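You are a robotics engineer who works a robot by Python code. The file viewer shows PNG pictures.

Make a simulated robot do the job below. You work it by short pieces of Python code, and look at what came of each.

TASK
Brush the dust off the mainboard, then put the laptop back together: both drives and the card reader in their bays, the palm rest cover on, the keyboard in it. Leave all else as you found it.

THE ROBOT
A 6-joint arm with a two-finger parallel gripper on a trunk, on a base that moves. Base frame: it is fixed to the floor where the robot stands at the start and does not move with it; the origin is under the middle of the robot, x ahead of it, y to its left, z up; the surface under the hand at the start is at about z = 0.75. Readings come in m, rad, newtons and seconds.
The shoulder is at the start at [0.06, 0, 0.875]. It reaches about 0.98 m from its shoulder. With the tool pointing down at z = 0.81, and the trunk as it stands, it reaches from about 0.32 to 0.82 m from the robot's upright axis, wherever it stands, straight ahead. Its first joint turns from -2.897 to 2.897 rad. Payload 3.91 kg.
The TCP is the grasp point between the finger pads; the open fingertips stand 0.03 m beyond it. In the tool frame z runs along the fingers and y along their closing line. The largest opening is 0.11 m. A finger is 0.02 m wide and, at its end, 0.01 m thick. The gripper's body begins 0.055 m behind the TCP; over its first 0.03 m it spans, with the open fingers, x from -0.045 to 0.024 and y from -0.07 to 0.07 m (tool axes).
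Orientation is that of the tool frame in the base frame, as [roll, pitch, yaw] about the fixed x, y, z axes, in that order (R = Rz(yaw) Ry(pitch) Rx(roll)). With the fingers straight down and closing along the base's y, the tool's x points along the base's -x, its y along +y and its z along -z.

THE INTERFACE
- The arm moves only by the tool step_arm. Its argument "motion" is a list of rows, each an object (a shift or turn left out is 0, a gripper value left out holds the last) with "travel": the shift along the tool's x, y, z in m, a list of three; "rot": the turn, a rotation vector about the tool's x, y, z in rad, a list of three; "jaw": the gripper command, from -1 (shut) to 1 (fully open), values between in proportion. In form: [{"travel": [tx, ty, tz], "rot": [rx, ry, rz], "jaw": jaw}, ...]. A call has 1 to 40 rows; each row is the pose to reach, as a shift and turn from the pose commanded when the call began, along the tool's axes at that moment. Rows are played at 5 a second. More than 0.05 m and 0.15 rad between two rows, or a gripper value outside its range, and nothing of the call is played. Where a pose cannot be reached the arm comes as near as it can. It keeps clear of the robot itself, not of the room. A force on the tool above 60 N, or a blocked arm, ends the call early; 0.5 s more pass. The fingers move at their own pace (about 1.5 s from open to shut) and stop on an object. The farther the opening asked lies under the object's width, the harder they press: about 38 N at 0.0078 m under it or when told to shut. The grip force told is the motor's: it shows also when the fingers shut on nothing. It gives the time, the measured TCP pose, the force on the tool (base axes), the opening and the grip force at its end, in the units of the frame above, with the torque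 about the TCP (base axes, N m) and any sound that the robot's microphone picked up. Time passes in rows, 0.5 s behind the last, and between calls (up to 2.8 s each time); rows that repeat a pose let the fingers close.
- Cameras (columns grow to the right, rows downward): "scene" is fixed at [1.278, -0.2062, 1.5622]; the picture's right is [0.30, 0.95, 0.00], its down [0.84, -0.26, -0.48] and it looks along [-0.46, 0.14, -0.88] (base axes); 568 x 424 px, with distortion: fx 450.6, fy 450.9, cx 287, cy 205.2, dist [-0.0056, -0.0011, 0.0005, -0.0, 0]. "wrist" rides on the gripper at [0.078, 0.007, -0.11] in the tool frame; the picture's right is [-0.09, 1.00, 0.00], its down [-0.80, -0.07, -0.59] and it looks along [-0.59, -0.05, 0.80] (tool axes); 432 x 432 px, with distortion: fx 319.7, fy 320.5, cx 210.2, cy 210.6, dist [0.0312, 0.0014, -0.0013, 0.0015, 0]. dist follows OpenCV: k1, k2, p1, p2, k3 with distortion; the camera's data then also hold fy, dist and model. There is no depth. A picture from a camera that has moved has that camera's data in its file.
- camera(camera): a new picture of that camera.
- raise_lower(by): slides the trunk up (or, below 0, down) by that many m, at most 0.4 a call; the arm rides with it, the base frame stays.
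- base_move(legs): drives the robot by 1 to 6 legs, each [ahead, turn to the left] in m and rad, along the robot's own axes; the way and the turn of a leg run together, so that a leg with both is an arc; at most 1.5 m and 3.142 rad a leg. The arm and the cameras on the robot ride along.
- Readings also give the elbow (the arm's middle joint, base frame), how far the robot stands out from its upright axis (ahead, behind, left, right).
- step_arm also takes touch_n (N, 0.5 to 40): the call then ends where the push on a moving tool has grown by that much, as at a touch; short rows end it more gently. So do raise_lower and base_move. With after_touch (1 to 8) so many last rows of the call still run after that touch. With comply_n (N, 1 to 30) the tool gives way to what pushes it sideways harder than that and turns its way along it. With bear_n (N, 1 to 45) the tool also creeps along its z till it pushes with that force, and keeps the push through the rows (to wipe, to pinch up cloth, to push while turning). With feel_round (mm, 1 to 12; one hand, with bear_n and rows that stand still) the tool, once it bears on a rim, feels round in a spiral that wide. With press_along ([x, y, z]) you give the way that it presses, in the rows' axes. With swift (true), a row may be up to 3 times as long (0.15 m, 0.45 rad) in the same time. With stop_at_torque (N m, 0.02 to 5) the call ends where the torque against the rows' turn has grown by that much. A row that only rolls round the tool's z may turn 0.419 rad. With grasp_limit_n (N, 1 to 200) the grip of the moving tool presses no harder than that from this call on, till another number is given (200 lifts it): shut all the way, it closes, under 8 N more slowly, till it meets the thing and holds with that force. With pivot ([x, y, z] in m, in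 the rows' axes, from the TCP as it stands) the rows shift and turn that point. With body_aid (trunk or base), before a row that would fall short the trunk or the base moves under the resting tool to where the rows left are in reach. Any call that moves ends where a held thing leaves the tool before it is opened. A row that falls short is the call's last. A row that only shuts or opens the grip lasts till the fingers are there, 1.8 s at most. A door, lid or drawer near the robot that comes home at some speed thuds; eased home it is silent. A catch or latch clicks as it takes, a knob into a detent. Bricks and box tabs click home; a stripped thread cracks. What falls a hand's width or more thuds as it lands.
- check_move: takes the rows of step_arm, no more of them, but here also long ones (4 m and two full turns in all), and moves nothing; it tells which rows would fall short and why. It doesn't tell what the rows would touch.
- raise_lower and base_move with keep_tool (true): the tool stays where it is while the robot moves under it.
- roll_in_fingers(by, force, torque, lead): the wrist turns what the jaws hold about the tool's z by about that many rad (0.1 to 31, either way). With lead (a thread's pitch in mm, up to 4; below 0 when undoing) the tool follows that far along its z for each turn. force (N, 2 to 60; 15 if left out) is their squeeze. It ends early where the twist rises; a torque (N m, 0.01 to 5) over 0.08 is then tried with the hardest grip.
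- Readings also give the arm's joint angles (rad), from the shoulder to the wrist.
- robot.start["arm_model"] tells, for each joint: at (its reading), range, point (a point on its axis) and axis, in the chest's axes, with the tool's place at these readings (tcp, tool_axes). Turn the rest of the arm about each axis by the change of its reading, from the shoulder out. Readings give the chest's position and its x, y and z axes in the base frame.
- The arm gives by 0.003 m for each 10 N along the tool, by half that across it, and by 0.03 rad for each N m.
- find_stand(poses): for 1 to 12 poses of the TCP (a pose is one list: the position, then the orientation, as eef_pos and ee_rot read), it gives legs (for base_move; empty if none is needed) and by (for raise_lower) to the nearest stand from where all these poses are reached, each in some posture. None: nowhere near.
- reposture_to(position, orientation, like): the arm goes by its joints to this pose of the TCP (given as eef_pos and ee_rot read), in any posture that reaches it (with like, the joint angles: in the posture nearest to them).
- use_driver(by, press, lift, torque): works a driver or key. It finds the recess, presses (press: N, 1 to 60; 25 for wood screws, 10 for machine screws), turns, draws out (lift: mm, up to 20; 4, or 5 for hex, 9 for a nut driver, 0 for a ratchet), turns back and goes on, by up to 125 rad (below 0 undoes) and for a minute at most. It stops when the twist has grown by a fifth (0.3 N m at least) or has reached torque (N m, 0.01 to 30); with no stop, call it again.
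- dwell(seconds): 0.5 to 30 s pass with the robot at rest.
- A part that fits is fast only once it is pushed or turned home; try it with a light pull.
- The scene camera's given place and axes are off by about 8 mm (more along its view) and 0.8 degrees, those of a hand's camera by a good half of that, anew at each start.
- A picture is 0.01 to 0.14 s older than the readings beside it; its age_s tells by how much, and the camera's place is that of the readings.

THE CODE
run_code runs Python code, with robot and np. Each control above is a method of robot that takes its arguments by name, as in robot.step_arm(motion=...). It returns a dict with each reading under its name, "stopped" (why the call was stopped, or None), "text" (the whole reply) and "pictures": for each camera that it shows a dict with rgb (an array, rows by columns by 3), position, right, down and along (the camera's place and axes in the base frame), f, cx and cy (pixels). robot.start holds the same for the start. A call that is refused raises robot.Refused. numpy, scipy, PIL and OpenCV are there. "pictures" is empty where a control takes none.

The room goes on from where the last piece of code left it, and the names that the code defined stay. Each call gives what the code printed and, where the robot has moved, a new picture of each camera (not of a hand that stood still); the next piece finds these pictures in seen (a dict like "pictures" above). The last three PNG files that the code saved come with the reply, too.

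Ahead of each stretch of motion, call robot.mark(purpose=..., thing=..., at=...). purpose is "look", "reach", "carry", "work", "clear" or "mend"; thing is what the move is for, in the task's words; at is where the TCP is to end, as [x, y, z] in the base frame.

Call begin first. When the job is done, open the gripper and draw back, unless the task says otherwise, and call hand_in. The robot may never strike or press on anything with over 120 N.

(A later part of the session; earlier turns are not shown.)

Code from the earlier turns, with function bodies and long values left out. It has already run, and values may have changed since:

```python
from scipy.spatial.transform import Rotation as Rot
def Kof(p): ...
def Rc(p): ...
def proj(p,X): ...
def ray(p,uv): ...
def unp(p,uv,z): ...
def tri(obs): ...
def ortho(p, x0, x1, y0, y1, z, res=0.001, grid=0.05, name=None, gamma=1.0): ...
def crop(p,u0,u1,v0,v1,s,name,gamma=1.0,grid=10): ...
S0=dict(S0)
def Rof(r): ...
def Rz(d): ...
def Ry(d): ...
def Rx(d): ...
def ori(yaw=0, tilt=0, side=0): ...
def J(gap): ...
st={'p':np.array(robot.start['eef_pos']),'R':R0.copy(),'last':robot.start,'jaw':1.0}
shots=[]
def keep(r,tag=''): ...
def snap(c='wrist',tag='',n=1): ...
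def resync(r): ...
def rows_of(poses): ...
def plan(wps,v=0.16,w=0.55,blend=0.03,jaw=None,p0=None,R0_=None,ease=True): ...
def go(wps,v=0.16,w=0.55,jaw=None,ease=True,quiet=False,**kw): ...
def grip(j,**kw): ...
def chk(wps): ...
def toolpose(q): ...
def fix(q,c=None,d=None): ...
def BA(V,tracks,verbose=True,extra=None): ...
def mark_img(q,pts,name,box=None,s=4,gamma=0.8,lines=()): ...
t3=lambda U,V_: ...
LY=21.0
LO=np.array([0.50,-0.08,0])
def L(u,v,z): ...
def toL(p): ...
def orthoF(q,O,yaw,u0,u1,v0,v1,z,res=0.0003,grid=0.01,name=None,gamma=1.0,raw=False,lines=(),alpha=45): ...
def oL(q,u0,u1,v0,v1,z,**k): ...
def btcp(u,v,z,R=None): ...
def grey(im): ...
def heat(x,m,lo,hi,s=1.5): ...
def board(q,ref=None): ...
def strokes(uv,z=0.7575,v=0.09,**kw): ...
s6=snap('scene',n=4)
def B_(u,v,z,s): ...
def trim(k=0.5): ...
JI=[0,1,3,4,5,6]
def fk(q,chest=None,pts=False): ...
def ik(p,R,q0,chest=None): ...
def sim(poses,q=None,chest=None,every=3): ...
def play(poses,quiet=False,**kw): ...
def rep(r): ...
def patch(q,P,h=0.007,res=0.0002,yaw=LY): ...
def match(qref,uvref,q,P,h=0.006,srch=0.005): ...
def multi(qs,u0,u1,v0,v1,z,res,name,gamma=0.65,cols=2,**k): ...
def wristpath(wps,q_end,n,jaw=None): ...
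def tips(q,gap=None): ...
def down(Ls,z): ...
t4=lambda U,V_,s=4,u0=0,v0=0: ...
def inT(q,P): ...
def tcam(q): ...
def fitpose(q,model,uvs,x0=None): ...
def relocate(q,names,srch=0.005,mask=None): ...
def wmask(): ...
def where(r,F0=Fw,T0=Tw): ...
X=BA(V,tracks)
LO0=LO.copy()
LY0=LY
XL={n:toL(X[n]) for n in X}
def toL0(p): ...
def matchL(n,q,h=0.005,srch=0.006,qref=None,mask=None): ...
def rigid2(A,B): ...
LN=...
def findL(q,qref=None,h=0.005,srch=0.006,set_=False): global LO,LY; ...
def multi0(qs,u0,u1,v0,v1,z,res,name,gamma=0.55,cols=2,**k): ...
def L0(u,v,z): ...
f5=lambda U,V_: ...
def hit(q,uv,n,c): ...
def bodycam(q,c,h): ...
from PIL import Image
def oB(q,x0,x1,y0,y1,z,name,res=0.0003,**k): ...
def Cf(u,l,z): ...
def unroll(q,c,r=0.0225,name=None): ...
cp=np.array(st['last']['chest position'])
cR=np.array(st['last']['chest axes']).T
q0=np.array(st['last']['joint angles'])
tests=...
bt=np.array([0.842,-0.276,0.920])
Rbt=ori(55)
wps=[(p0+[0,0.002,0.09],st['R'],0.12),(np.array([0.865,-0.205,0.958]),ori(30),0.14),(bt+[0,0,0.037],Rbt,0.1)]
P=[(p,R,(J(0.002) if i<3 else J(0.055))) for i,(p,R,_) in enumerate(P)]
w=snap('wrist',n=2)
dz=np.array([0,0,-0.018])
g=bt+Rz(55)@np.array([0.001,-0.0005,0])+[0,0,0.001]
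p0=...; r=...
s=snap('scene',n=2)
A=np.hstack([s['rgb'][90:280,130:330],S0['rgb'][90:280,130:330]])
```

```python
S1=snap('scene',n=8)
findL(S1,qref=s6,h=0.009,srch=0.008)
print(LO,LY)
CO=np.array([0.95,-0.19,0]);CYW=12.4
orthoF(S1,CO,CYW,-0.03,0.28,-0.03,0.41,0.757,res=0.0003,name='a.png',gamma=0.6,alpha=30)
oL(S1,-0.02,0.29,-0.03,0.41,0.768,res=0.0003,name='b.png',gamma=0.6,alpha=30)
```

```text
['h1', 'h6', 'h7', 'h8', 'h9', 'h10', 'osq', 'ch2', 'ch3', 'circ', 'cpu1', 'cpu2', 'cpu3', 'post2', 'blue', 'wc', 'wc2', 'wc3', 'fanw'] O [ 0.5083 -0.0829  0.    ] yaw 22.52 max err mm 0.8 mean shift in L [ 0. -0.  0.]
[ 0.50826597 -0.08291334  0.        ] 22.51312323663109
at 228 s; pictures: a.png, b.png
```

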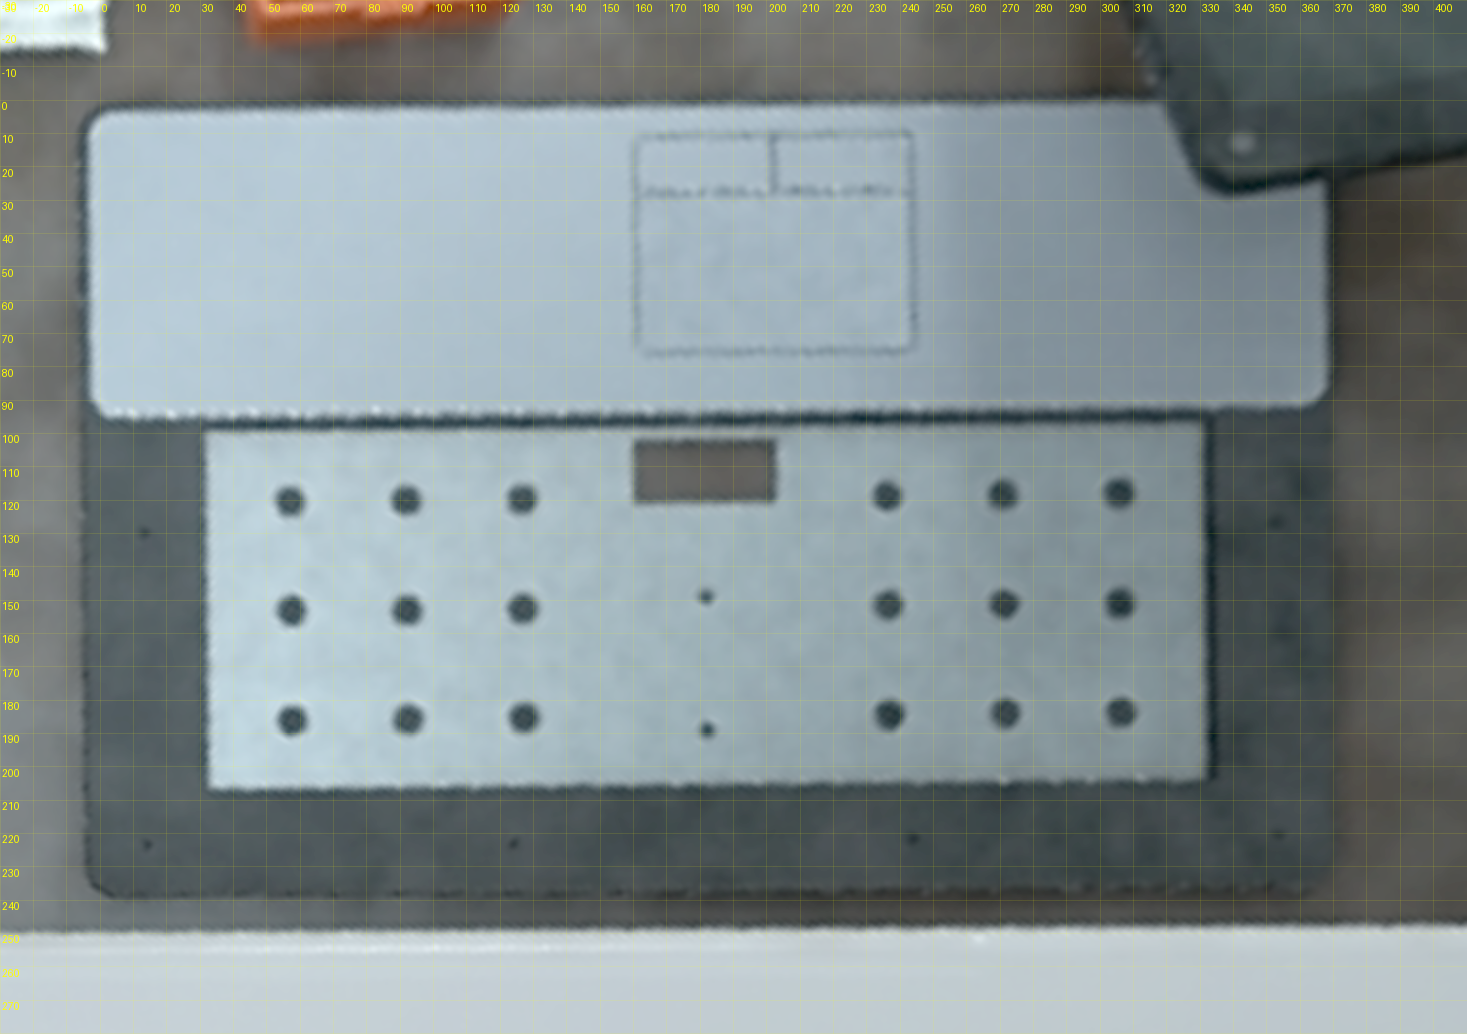

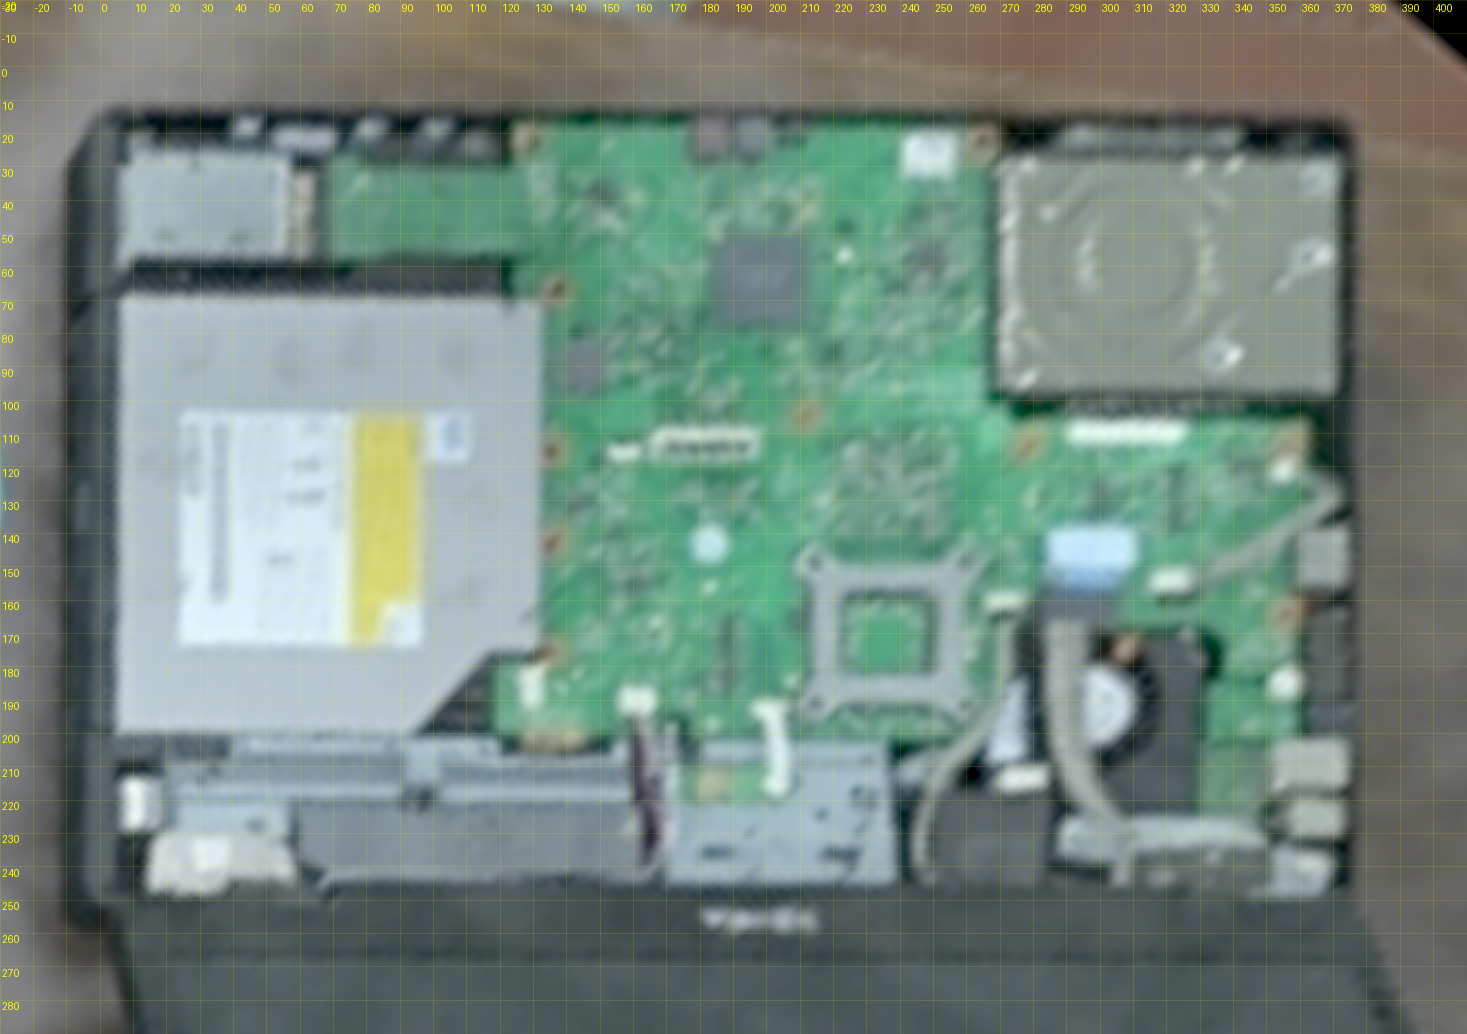

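```python
ws=[i for i,q in enumerate(shots) if q['rgb'].shape[1]==432]
print(len(shots),len(ws))
from PIL import ImageDraw
sel=[i for i in ws if 0.3<shots[i]['position'][0]<0.75 and shots[i]['position'][1]>-0.16]
print(sel)
n=len(sel);cols=10;rows=(n+cols-1)//cols
M=Image.new('RGB',(cols*190,rows*135))
for k,i in enumerate(sel):
    I=Image.fromarray(shots[i]['rgb'][:300]).resize((190,132));ImageDraw.Draw(I).text((3,3),str(i),fill=(255,255,0));M.paste(I,((k%cols)*190,(k//cols)*135))
M.save('a.png')
```

```text
101 63
[1, 2, 3, 5, 6, 7, 8, 10, 11, 13, 15, 16, 18, 20, 22, 23, 25, 27, 29, 35, 37, 39, 40, 43, 44, 46, 47, 48, 49, 51, 52, 54, 55, 56, 57, 59, 60, 62, 63, 65, 67, 69, 70, 72, 73, 74, 88, 89, 90]
at 228 s; pictures: a.png
```

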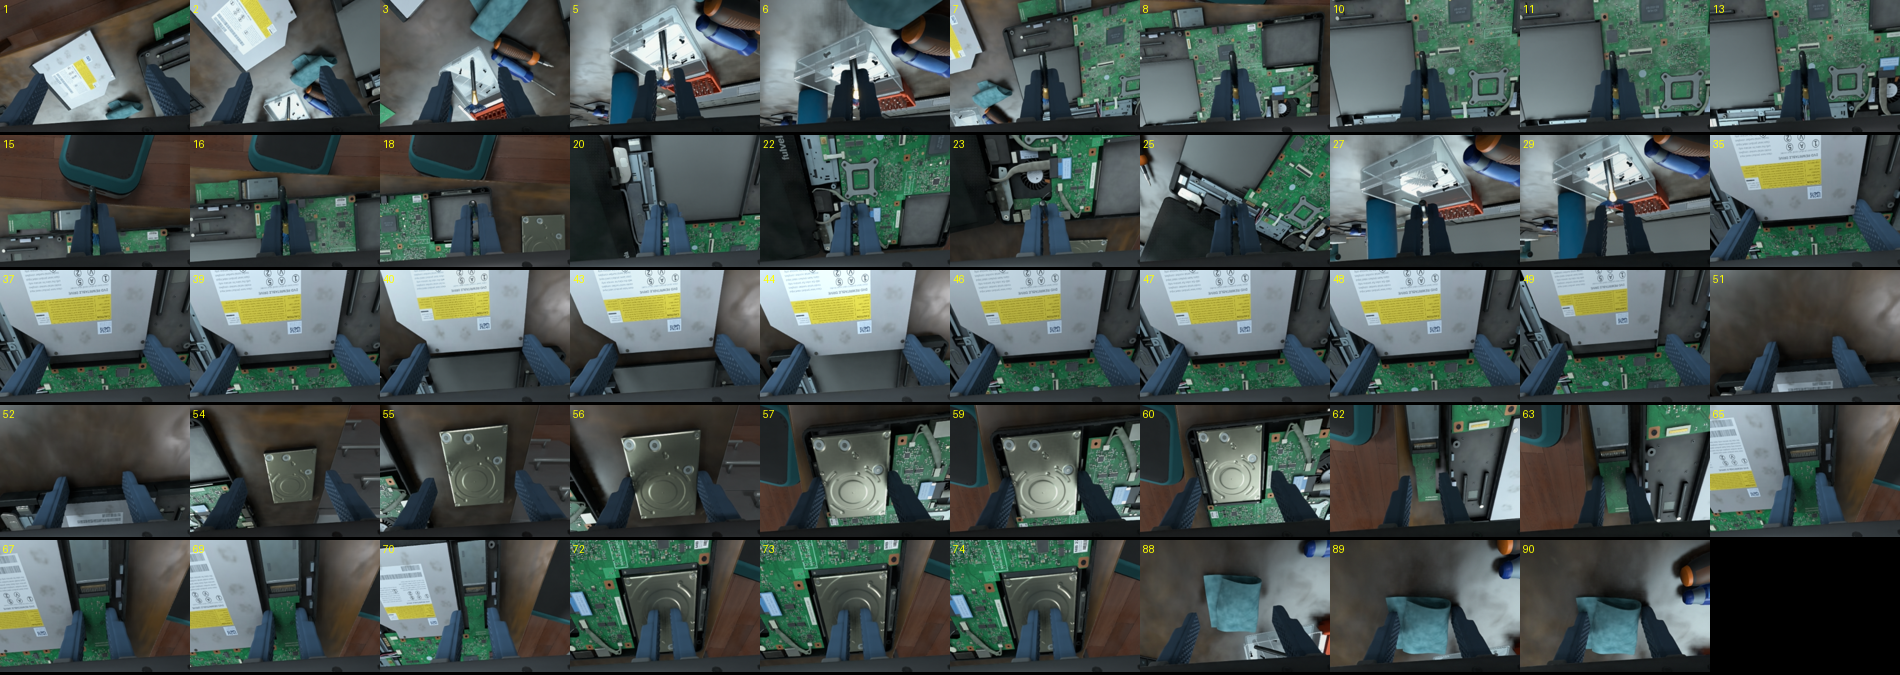

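```python
print(LO0 if 'LO0' in globals() else None,LY0, [ (n,np.round(XL[n]-toL0(X[n]),5)) for n in LN[:2]])
O0=L0(0,0,0)
orthoF(shots[8],O0,LY0,-0.02,0.28,-0.03,0.41,0.768,res=0.0003,name='a.png',gamma=0.55,alpha=30)
I=[np.array(orthoF(shots[i],O0,LY0,0.17,0.29,v0,v0+0.16,0.768,res=0.00025,gamma=0.5,alpha=30)) for i,v0 in((20,0.0),(22,0.13),(23,0.25))]
Image.fromarray(np.hstack(I)).save('b.png')
I=[np.array(orthoF(shots[i],O0,LY0,-0.01,0.13,v0,v0+0.16,0.768,res=0.00025,gamma=0.5,alpha=30)) for i,v0 in((7,-0.03),(16,0.0),(18,0.25))]
Image.fromarray(np.hstack(I)).save('c.png')
```

```text
[ 0.5  -0.08  0.  ] 21.0 [('h1', array([0., 0., 0.])), ('h2', array([0., 0., 0.]))]
at 228 s; pictures: a.png, b.png, c.png
```

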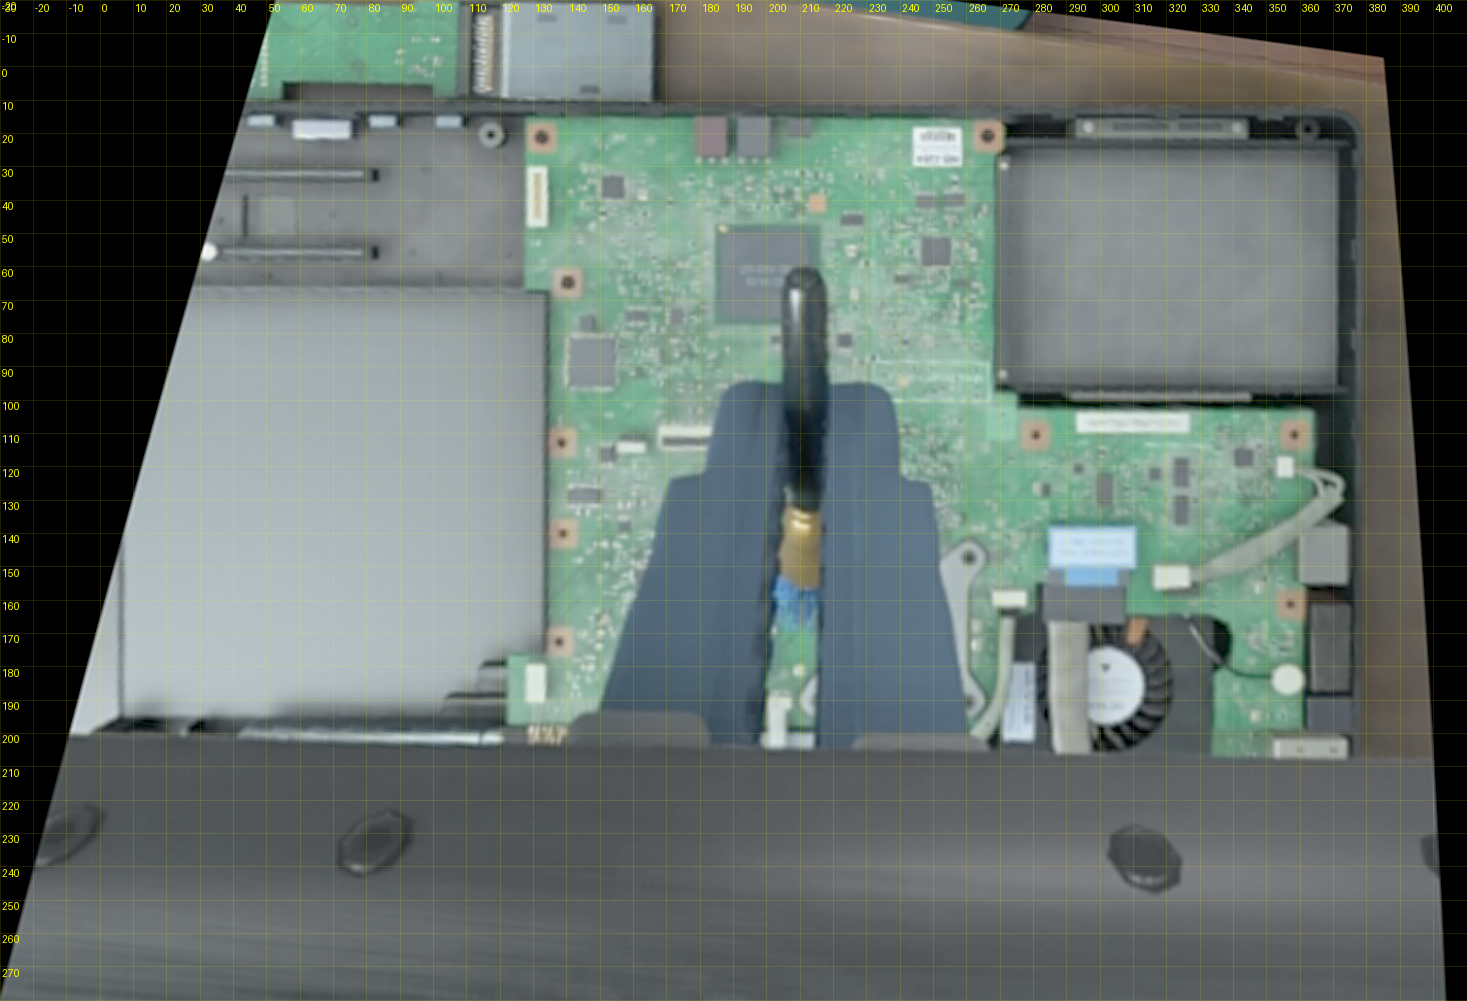

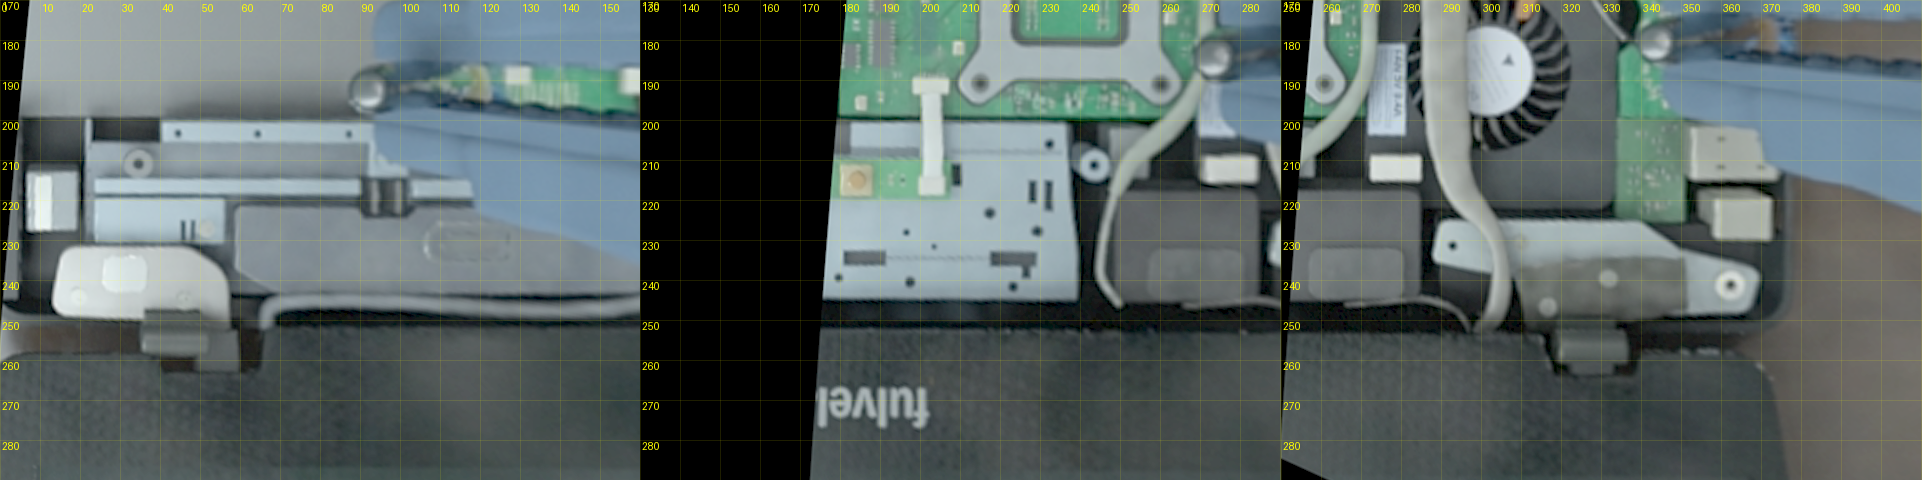

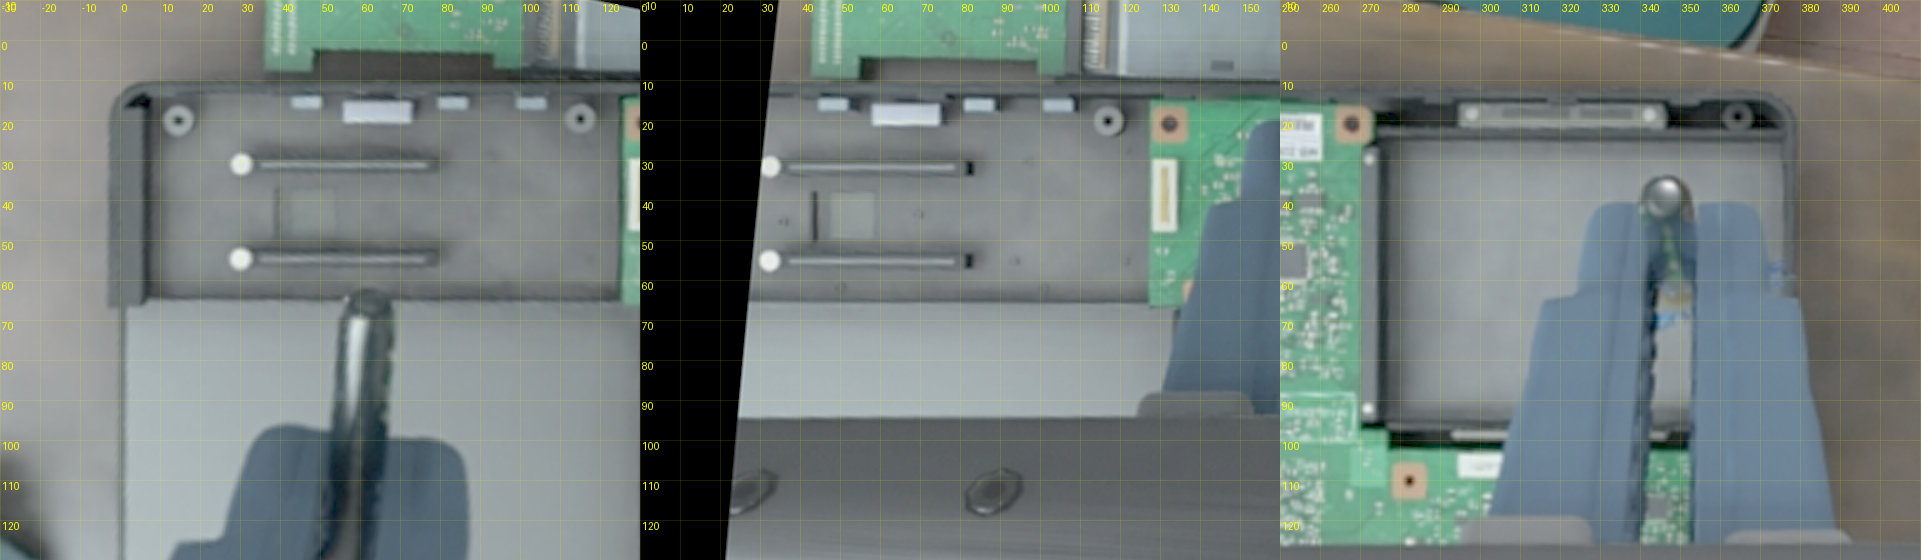

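```python
p0=st['p'].copy()
robot.mark(purpose='clear',thing='bottle',at=[float(p0[0]),float(p0[1]),0.96])
r=grip(J(0.046),quiet=True,grasp_limit_n=200)
CYW=12.95; CO=np.array([0.95,-0.19,0])+Rz(12.4)@np.array([-0.0005,0.182,0])   # front edge, centre line
def C(u,v,z): return CO+Rz(CYW)@np.array([u,v,0])+[0,0,z]
Rcv=ori(CYW+90); gc=C(0.0475,0,0.785)
robot.mark(purpose='reach',thing='palm rest cover',at=[float(x) for x in gc])
wps=[(p0+[0,0,0.042],st['R'],0.1),(np.array([0.875,-0.15,0.955]),ori(80),0.18),(gc+[0,0,0.075],Rcv,0.18),(gc+[0,0,0.035],Rcv,0.09)]
P=plan(wps,w=0.6)
P=[(p,R,(J(0.046) if i<4 else J(0.103))) for i,(p,R,_) in enumerate(P)]
r=play(P)
wc1=snap('wrist',n=3)
orthoF(wc1,CO,CYW,-0.03,0.17,-0.09,0.11,0.757,res=0.00018,name='a.png',gamma=0.7)
```

```text
resid mm [ 0.  -0.8 -1.3]
t 232.1 pos [0.9567, -0.0009, 0.8213] rot [-3.138, 0.003, -1.341] F [-0.2, -0.9, -0.5] T [0.0, 0.04, 0.0] gap 0.1027 grip 0.0 stop
at 232 s; pictures: scene, wrist, a.png
```

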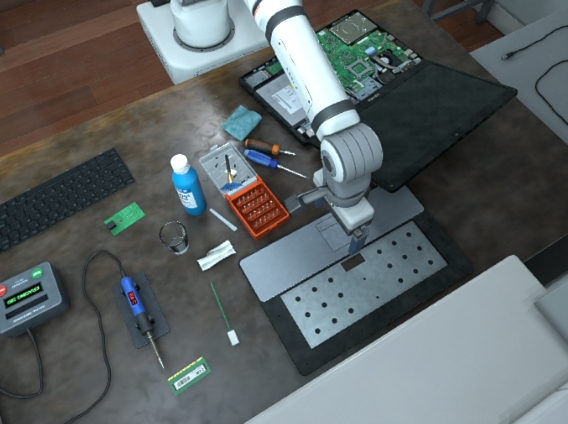

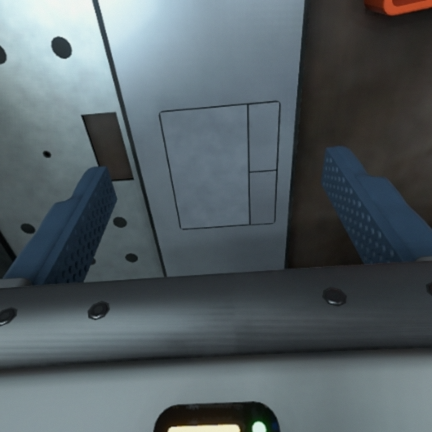

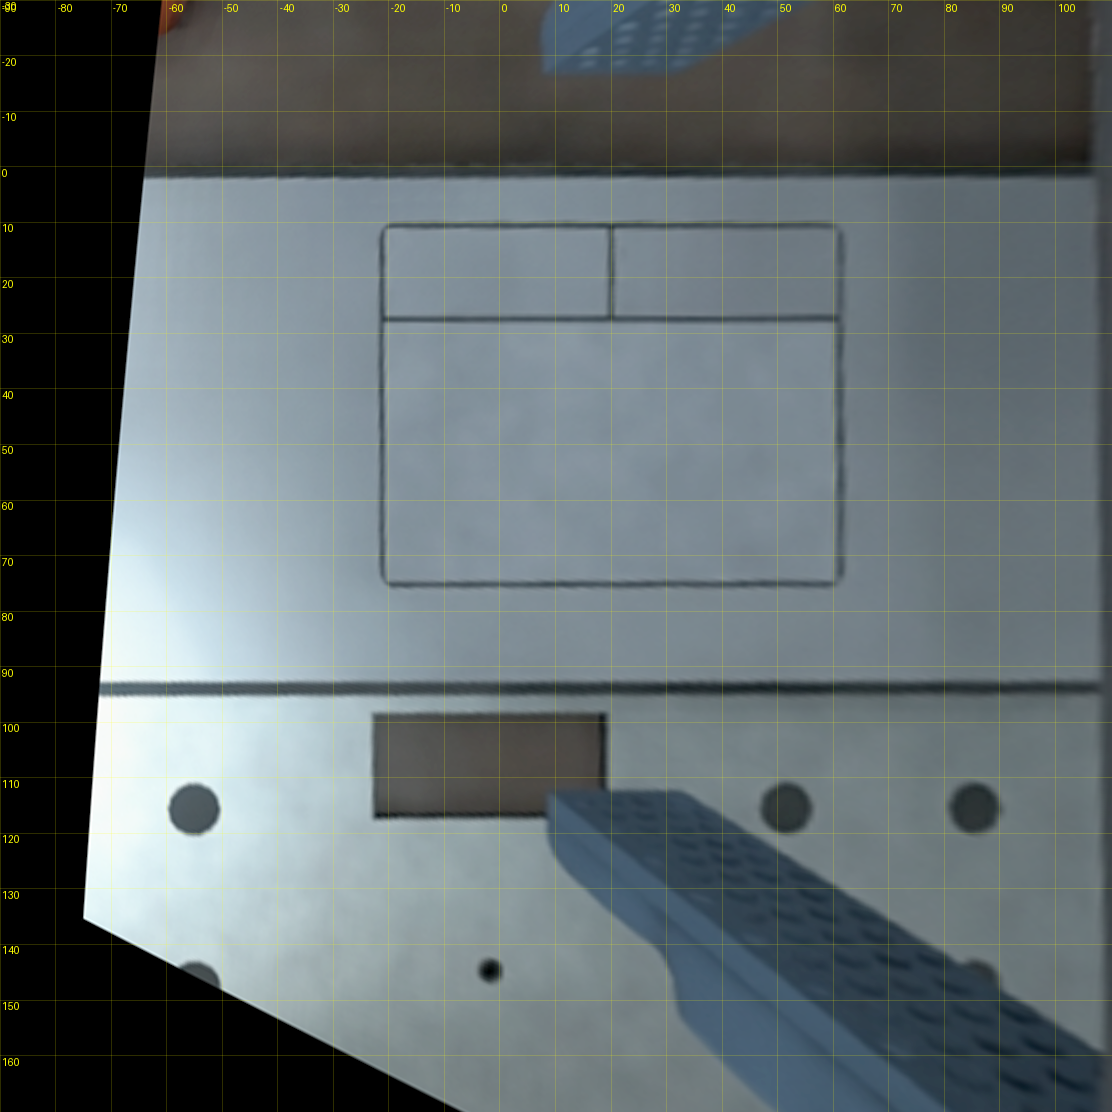

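```python
def blob(q,uv,rad=4,dark=True):
    g=q['rgb'].astype(float).mean(2);u,v=uv
    for it in range(4):
        U,Vv=np.meshgrid(np.arange(int(round(u))-rad,int(round(u))+rad+1),np.arange(int(round(v))-rad,int(round(v))+rad+1))
        a=g[Vv,U];m=(U-u)**2+(Vv-v)**2<=rad**2
        bg=np.percentile(a,80);wt=np.clip(bg-a-0.15*(bg-a.min()),0,None)*m
        u,v=(U*wt).sum()/wt.sum(),(Vv*wt).sum()/wt.sum()
    return np.array([u,v])
def toC(P): return Rz(CYW).T@(np.array(P)-CO)
fs,fw=fix(S1),fix(wc1)
for n,(u,v),(us,vs),rw in[('a',(0.1155,-0.055),(0.1200,-0.0547),16),('b',(0.1155,0.0515),(0.1200,0.0547),10),('c',(0.1155,0.0855),(0.1200,0.0895),9),('s',(0.1447,-0.0017),(0.1493,0),7)]:
    a=blob(wc1,proj(fw,C(u,v,0.757)),rw);b_=blob(S1,proj(fs,C(us,vs,0.757)),4)
    X3=tri([(fw,a),(fs,b_)]);X3=X3[0] if isinstance(X3,tuple) else X3
    print(n,np.round(toC(X3)*1000,1),'wrist@.751',np.round(toC(unp(fw,a,0.751))*1000,1),'scene@.751',np.round(toC(unp(fs,b_,0.751))*1000,1))
orthoF(S1,CO,CYW,-0.02,0.25,-0.21,0.21,0.7555,res=0.00028,name='a.png',gamma=0.55,alpha=30)
orthoF(wc1,CO,CYW,-0.02,0.13,-0.07,0.11,0.7555,res=0.00015,name='b.png',gamma=0.6,alpha=30)
```

```text
a [118.2 -54.7 750.9] wrist@.751 [118.3 -54.3 751. ] scene@.751 [118.2 -55.  751. ]
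b [118.1  55.7 751. ] wrist@.751 [118.1  56.  751. ] scene@.751 [118.3  55.4 751. ]
c [118.1  90.6 751.1] wrist@.751 [118.   91.1 751. ] scene@.751 [118.3  90.3 751. ]
s [1.481e+02 4.000e-01 7.514e+02] wrist@.751 [148.3   0.9 751. ] scene@.751 [1.48e+02 2.00e-01 7.51e+02]
at 232 s; pictures: a.png, b.png
```

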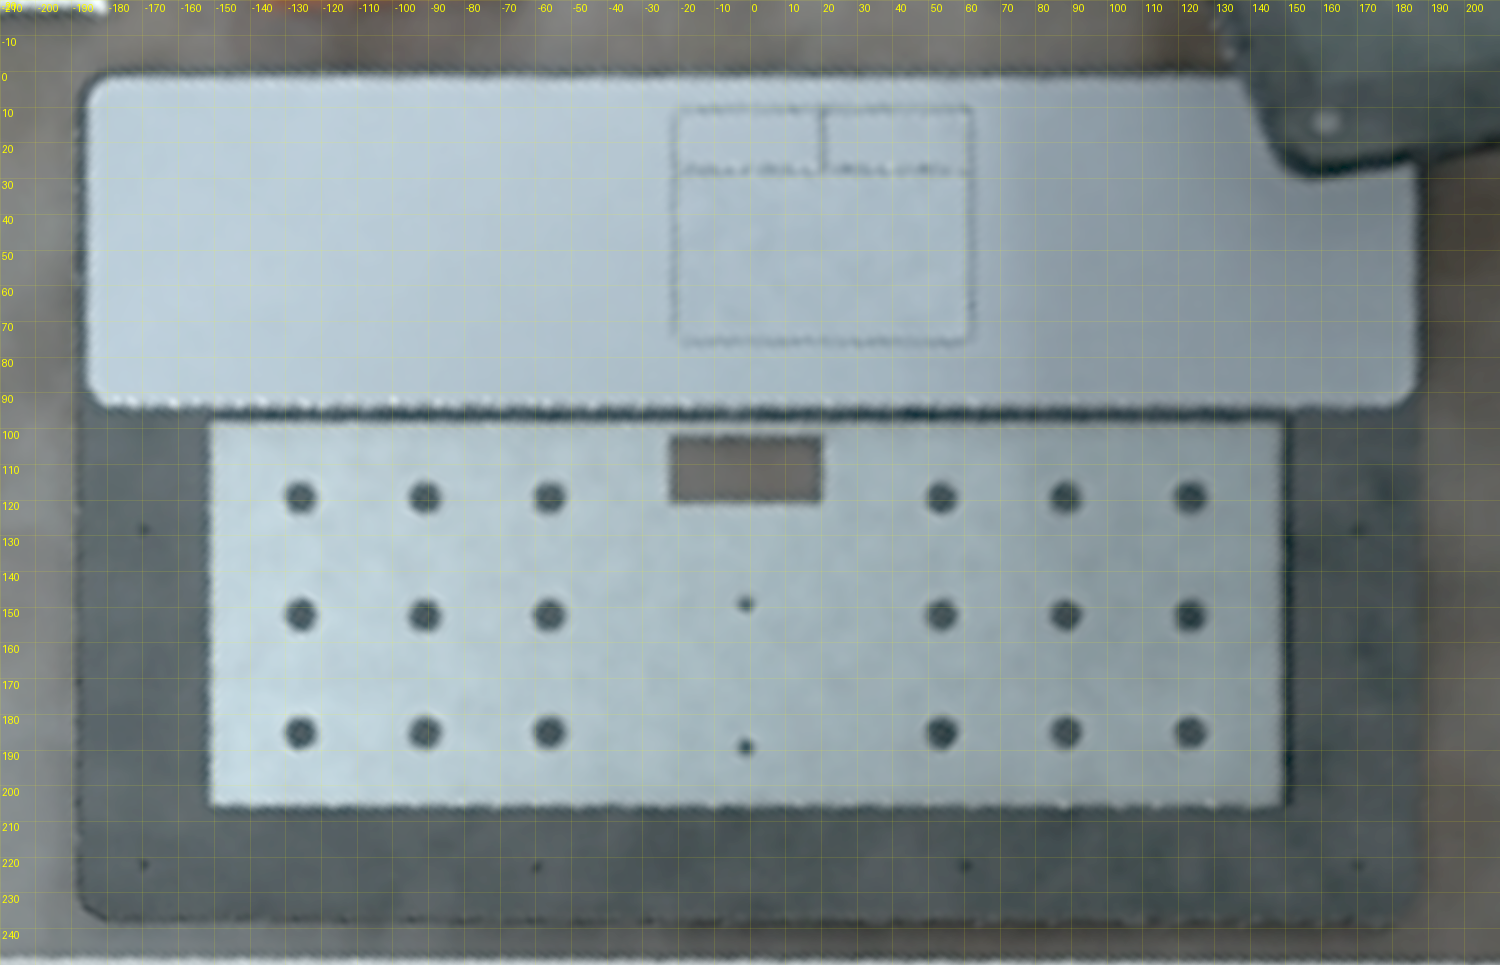

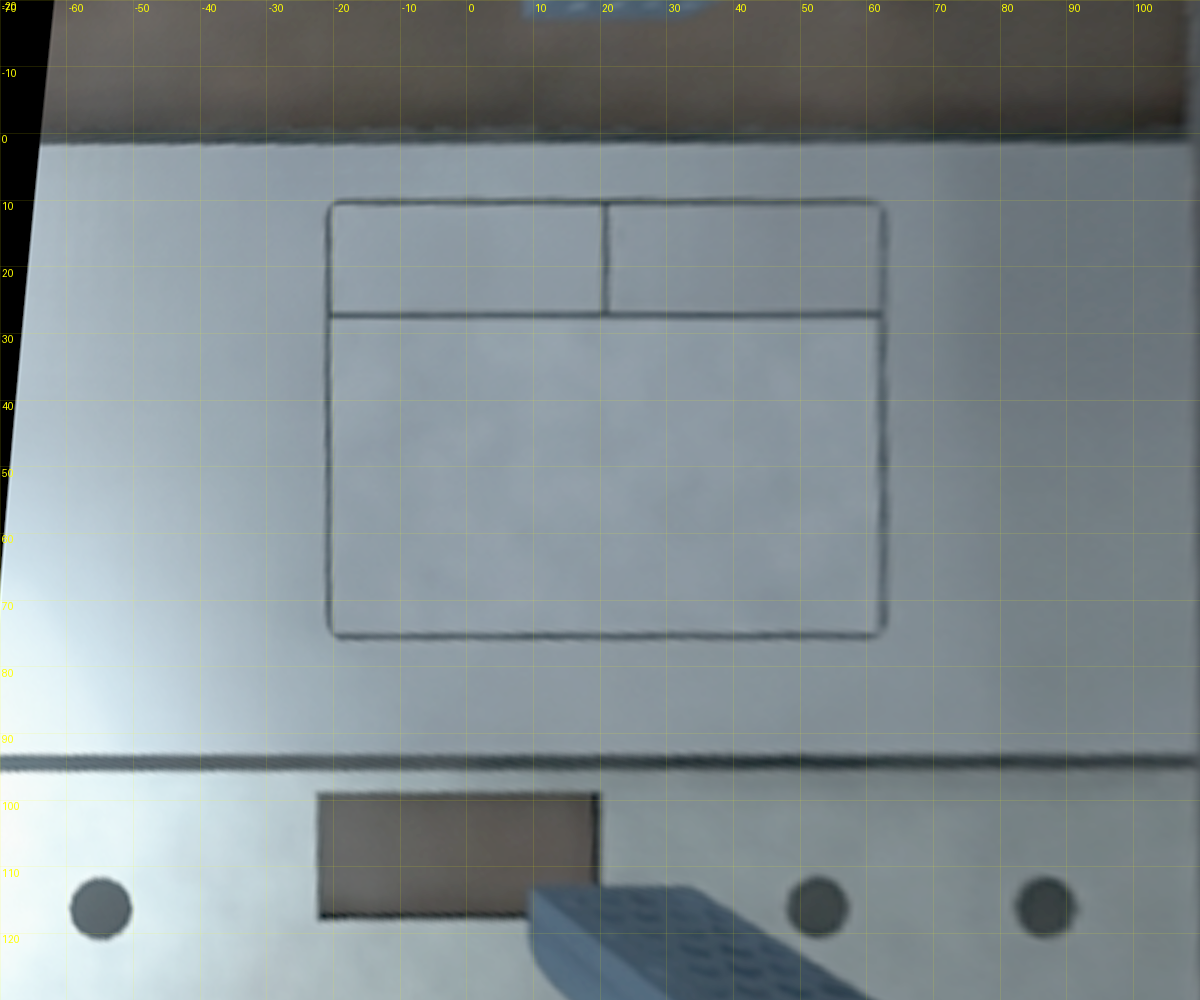

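```python
gc=C(0.0470,0.0003,0.7822)
r=go([(gc+[0,0,0.012],Rcv,0.07),(gc,Rcv,0.02)],touch_n=3.5)
wc2=snap('wrist',n=2)
tp,tR=toolpose(fix(wc2));print(np.round(toC(tp)*1000,1),np.round(np.degrees(Rot.from_matrix(Rz(CYW).T@tR@Rcv.T@Rz(CYW)).as_rotvec()),2))
I=[np.array(crop(wc2,u0,u0+110,120,240,7,'a.png',gamma=0.7)) for u0 in(30,290)]
Image.fromarray(np.hstack(I)).save('a.png')
orthoF(wc2,CO,CYW,-0.02,0.13,-0.07,0.07,0.7555,res=0.00015,name='b.png',gamma=0.6,alpha=30)
```

```text
resid mm [ 0.9  1.  -0.1]
t 234.2 pos [0.9553, -0.0025, 0.7823] rot [-3.138, 0.003, -1.341] F [0.3, -0.6, 0.0] T [0.04, 0.01, 0.0] gap 0.1027 grip 0.0 stop 
[ 48.2  -1.4 779.5] [ 0.18 -0.16  0.03]
at 234 s; pictures: scene, wrist, a.png, b.png
```

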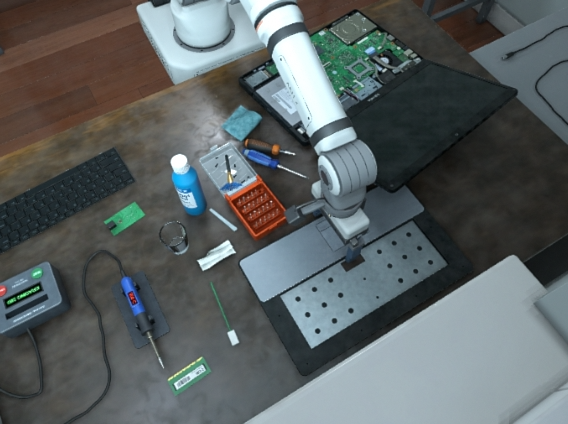

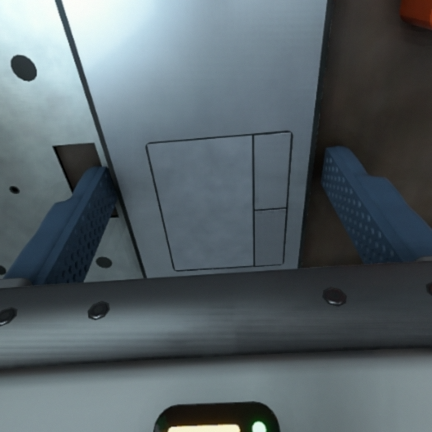

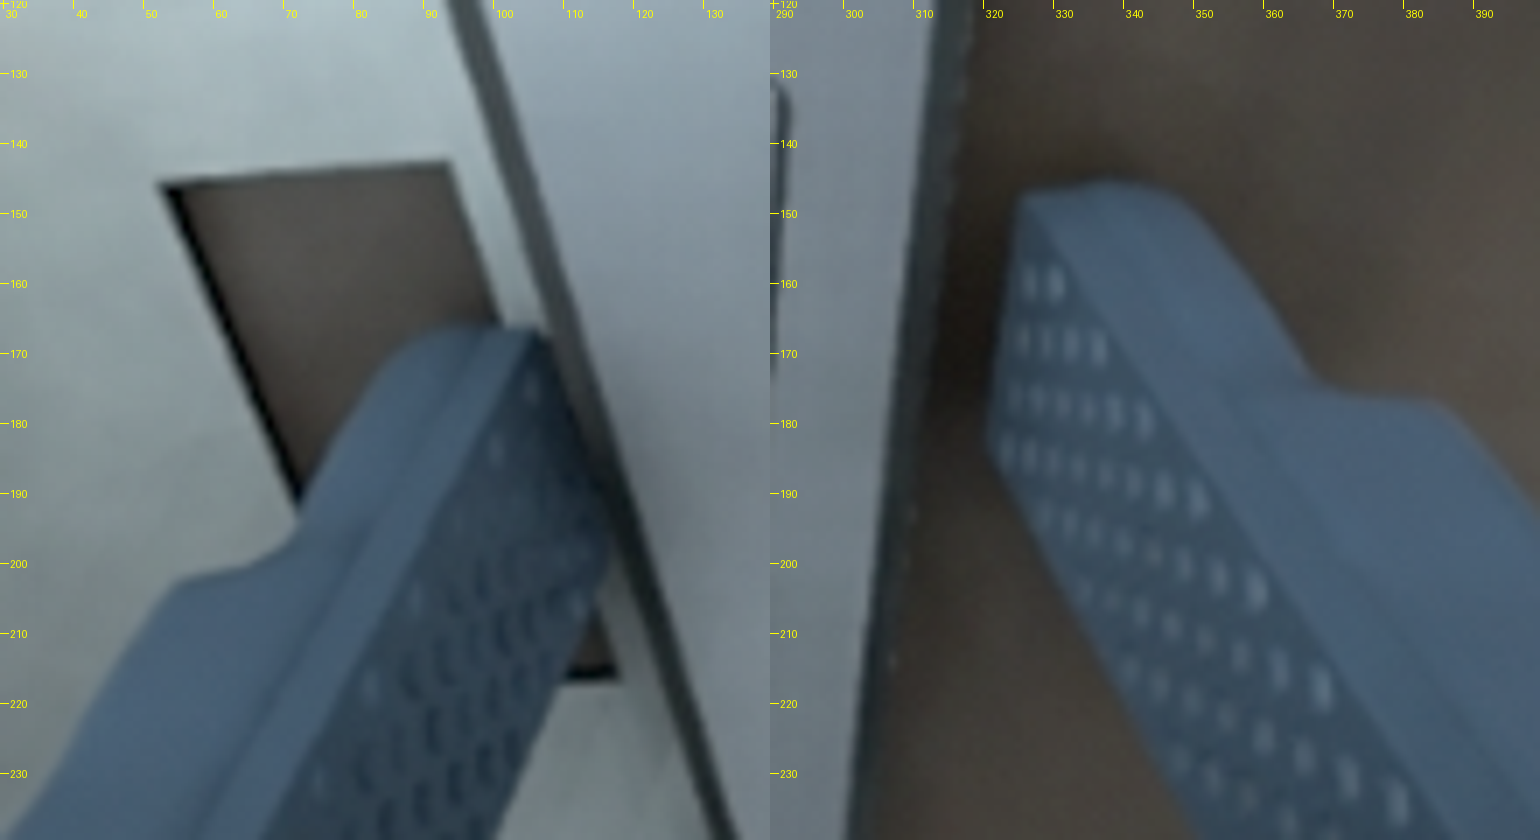

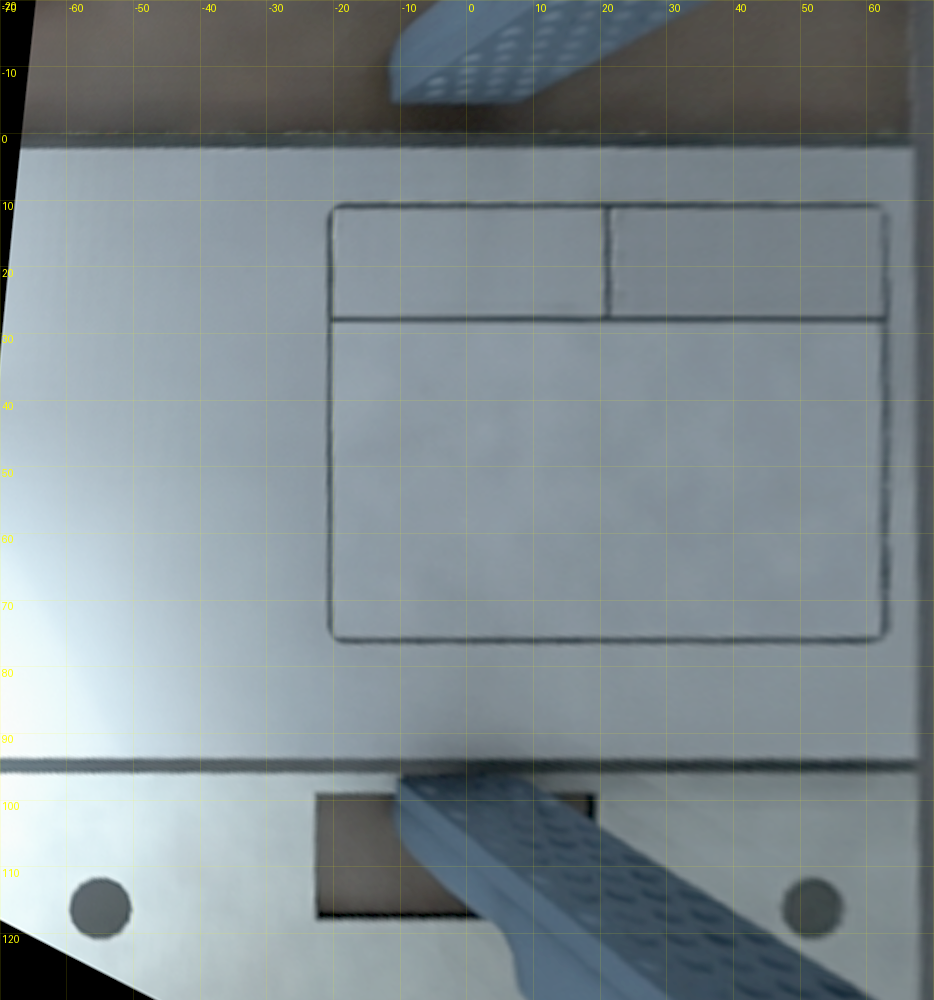

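```python
p0=st['p'].copy()
pp=C(0.0478,0.0005,0.7802)
r=go([(pp,Rcv,0.004)],touch_n=3,ease=False)
if r['stopped']:
    st['R']=Rcv.copy()
r=grip(-1,grasp_limit_n=200)
wc3=snap('wrist',n=2)
orthoF(wc3,CO,CYW,-0.02,0.13,-0.07,0.07,0.7555,res=0.00015,name='b.png',gamma=0.6,alpha=30)
```

```text
t 235.4 pos [0.956, -0.0024, 0.7822] rot [-3.137, 0.003, -1.343] F [-0.6, -0.3, 1.6] T [0.02, -0.02, 0.01] gap 0.1027 grip 0.1 stop stopped in row 4: the force on the tool changed by as much a
resid mm [-0.5  0.5 -0.2]
t 236.6 pos [0.9565, -0.0029, 0.7824] rot [-3.141, 0.002, -1.343] F [0.8, 0.2, 0.7] T [0.14, -0.4, 0.02] gap 0.0961 grip 37.6 stop 
    ['mean force: [-0.14, -0.09, 1.16]']
at 237 s; pictures: scene, wrist, b.png
```

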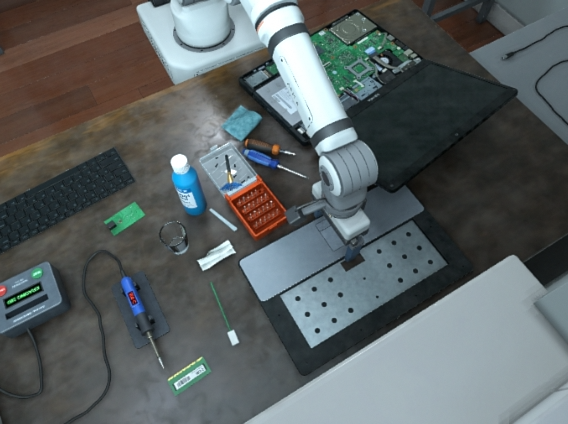

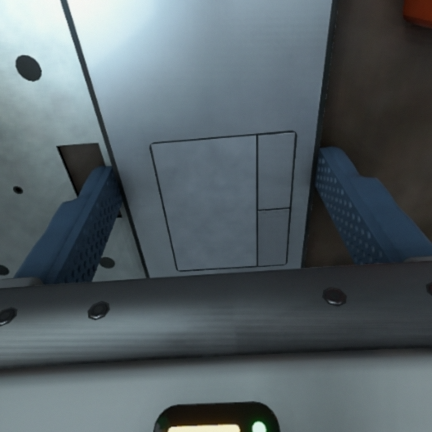

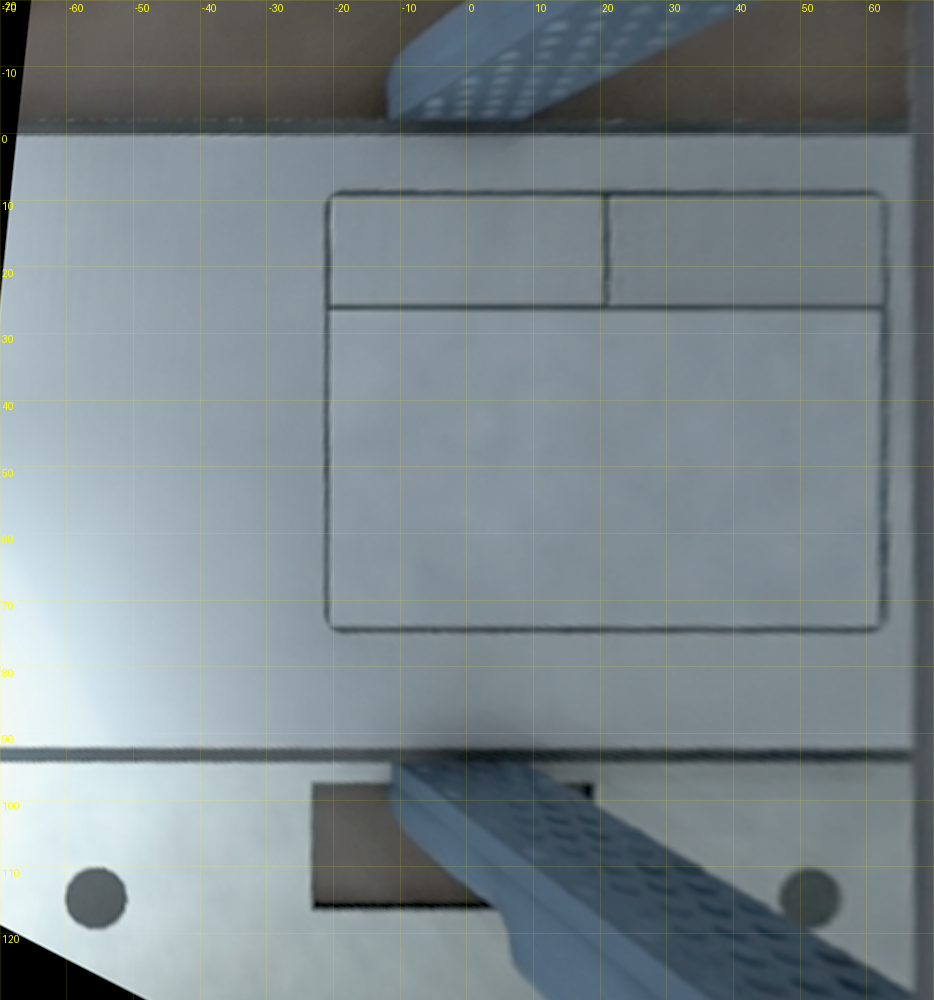

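```python
p0=st['p'].copy()
robot.mark(purpose='carry',thing='palm rest cover',at=[float(x) for x in L(0.058,0.1875,0.803)])
r=go([(p0+[0,0,0.006],Rcv,0.015),(p0+[0,0,0.022],Rcv,0.035)])
wc4=snap('wrist',n=2);s=snap('scene',n=3)
orthoF(s,CO,CYW,-0.03,0.25,-0.21,0.21,0.7775,res=0.00035,name='a.png',gamma=0.55,alpha=30)
orthoF(wc4,CO,CYW,-0.02,0.13,-0.07,0.07,0.7775,res=0.00015,name='b.png',gamma=0.6,alpha=30)
```

```text
resid mm [ 1.8 -2.2 -0.1]
t 238.3 pos [0.9544, -0.0004, 0.8044] rot [3.135, -0.001, -1.343] F [-0.1, 0.3, -2.1] T [-0.05, 0.11, 0.02] gap 0.096 grip 37.5 stop
at 238 s; pictures: scene, wrist, a.png, b.png
```

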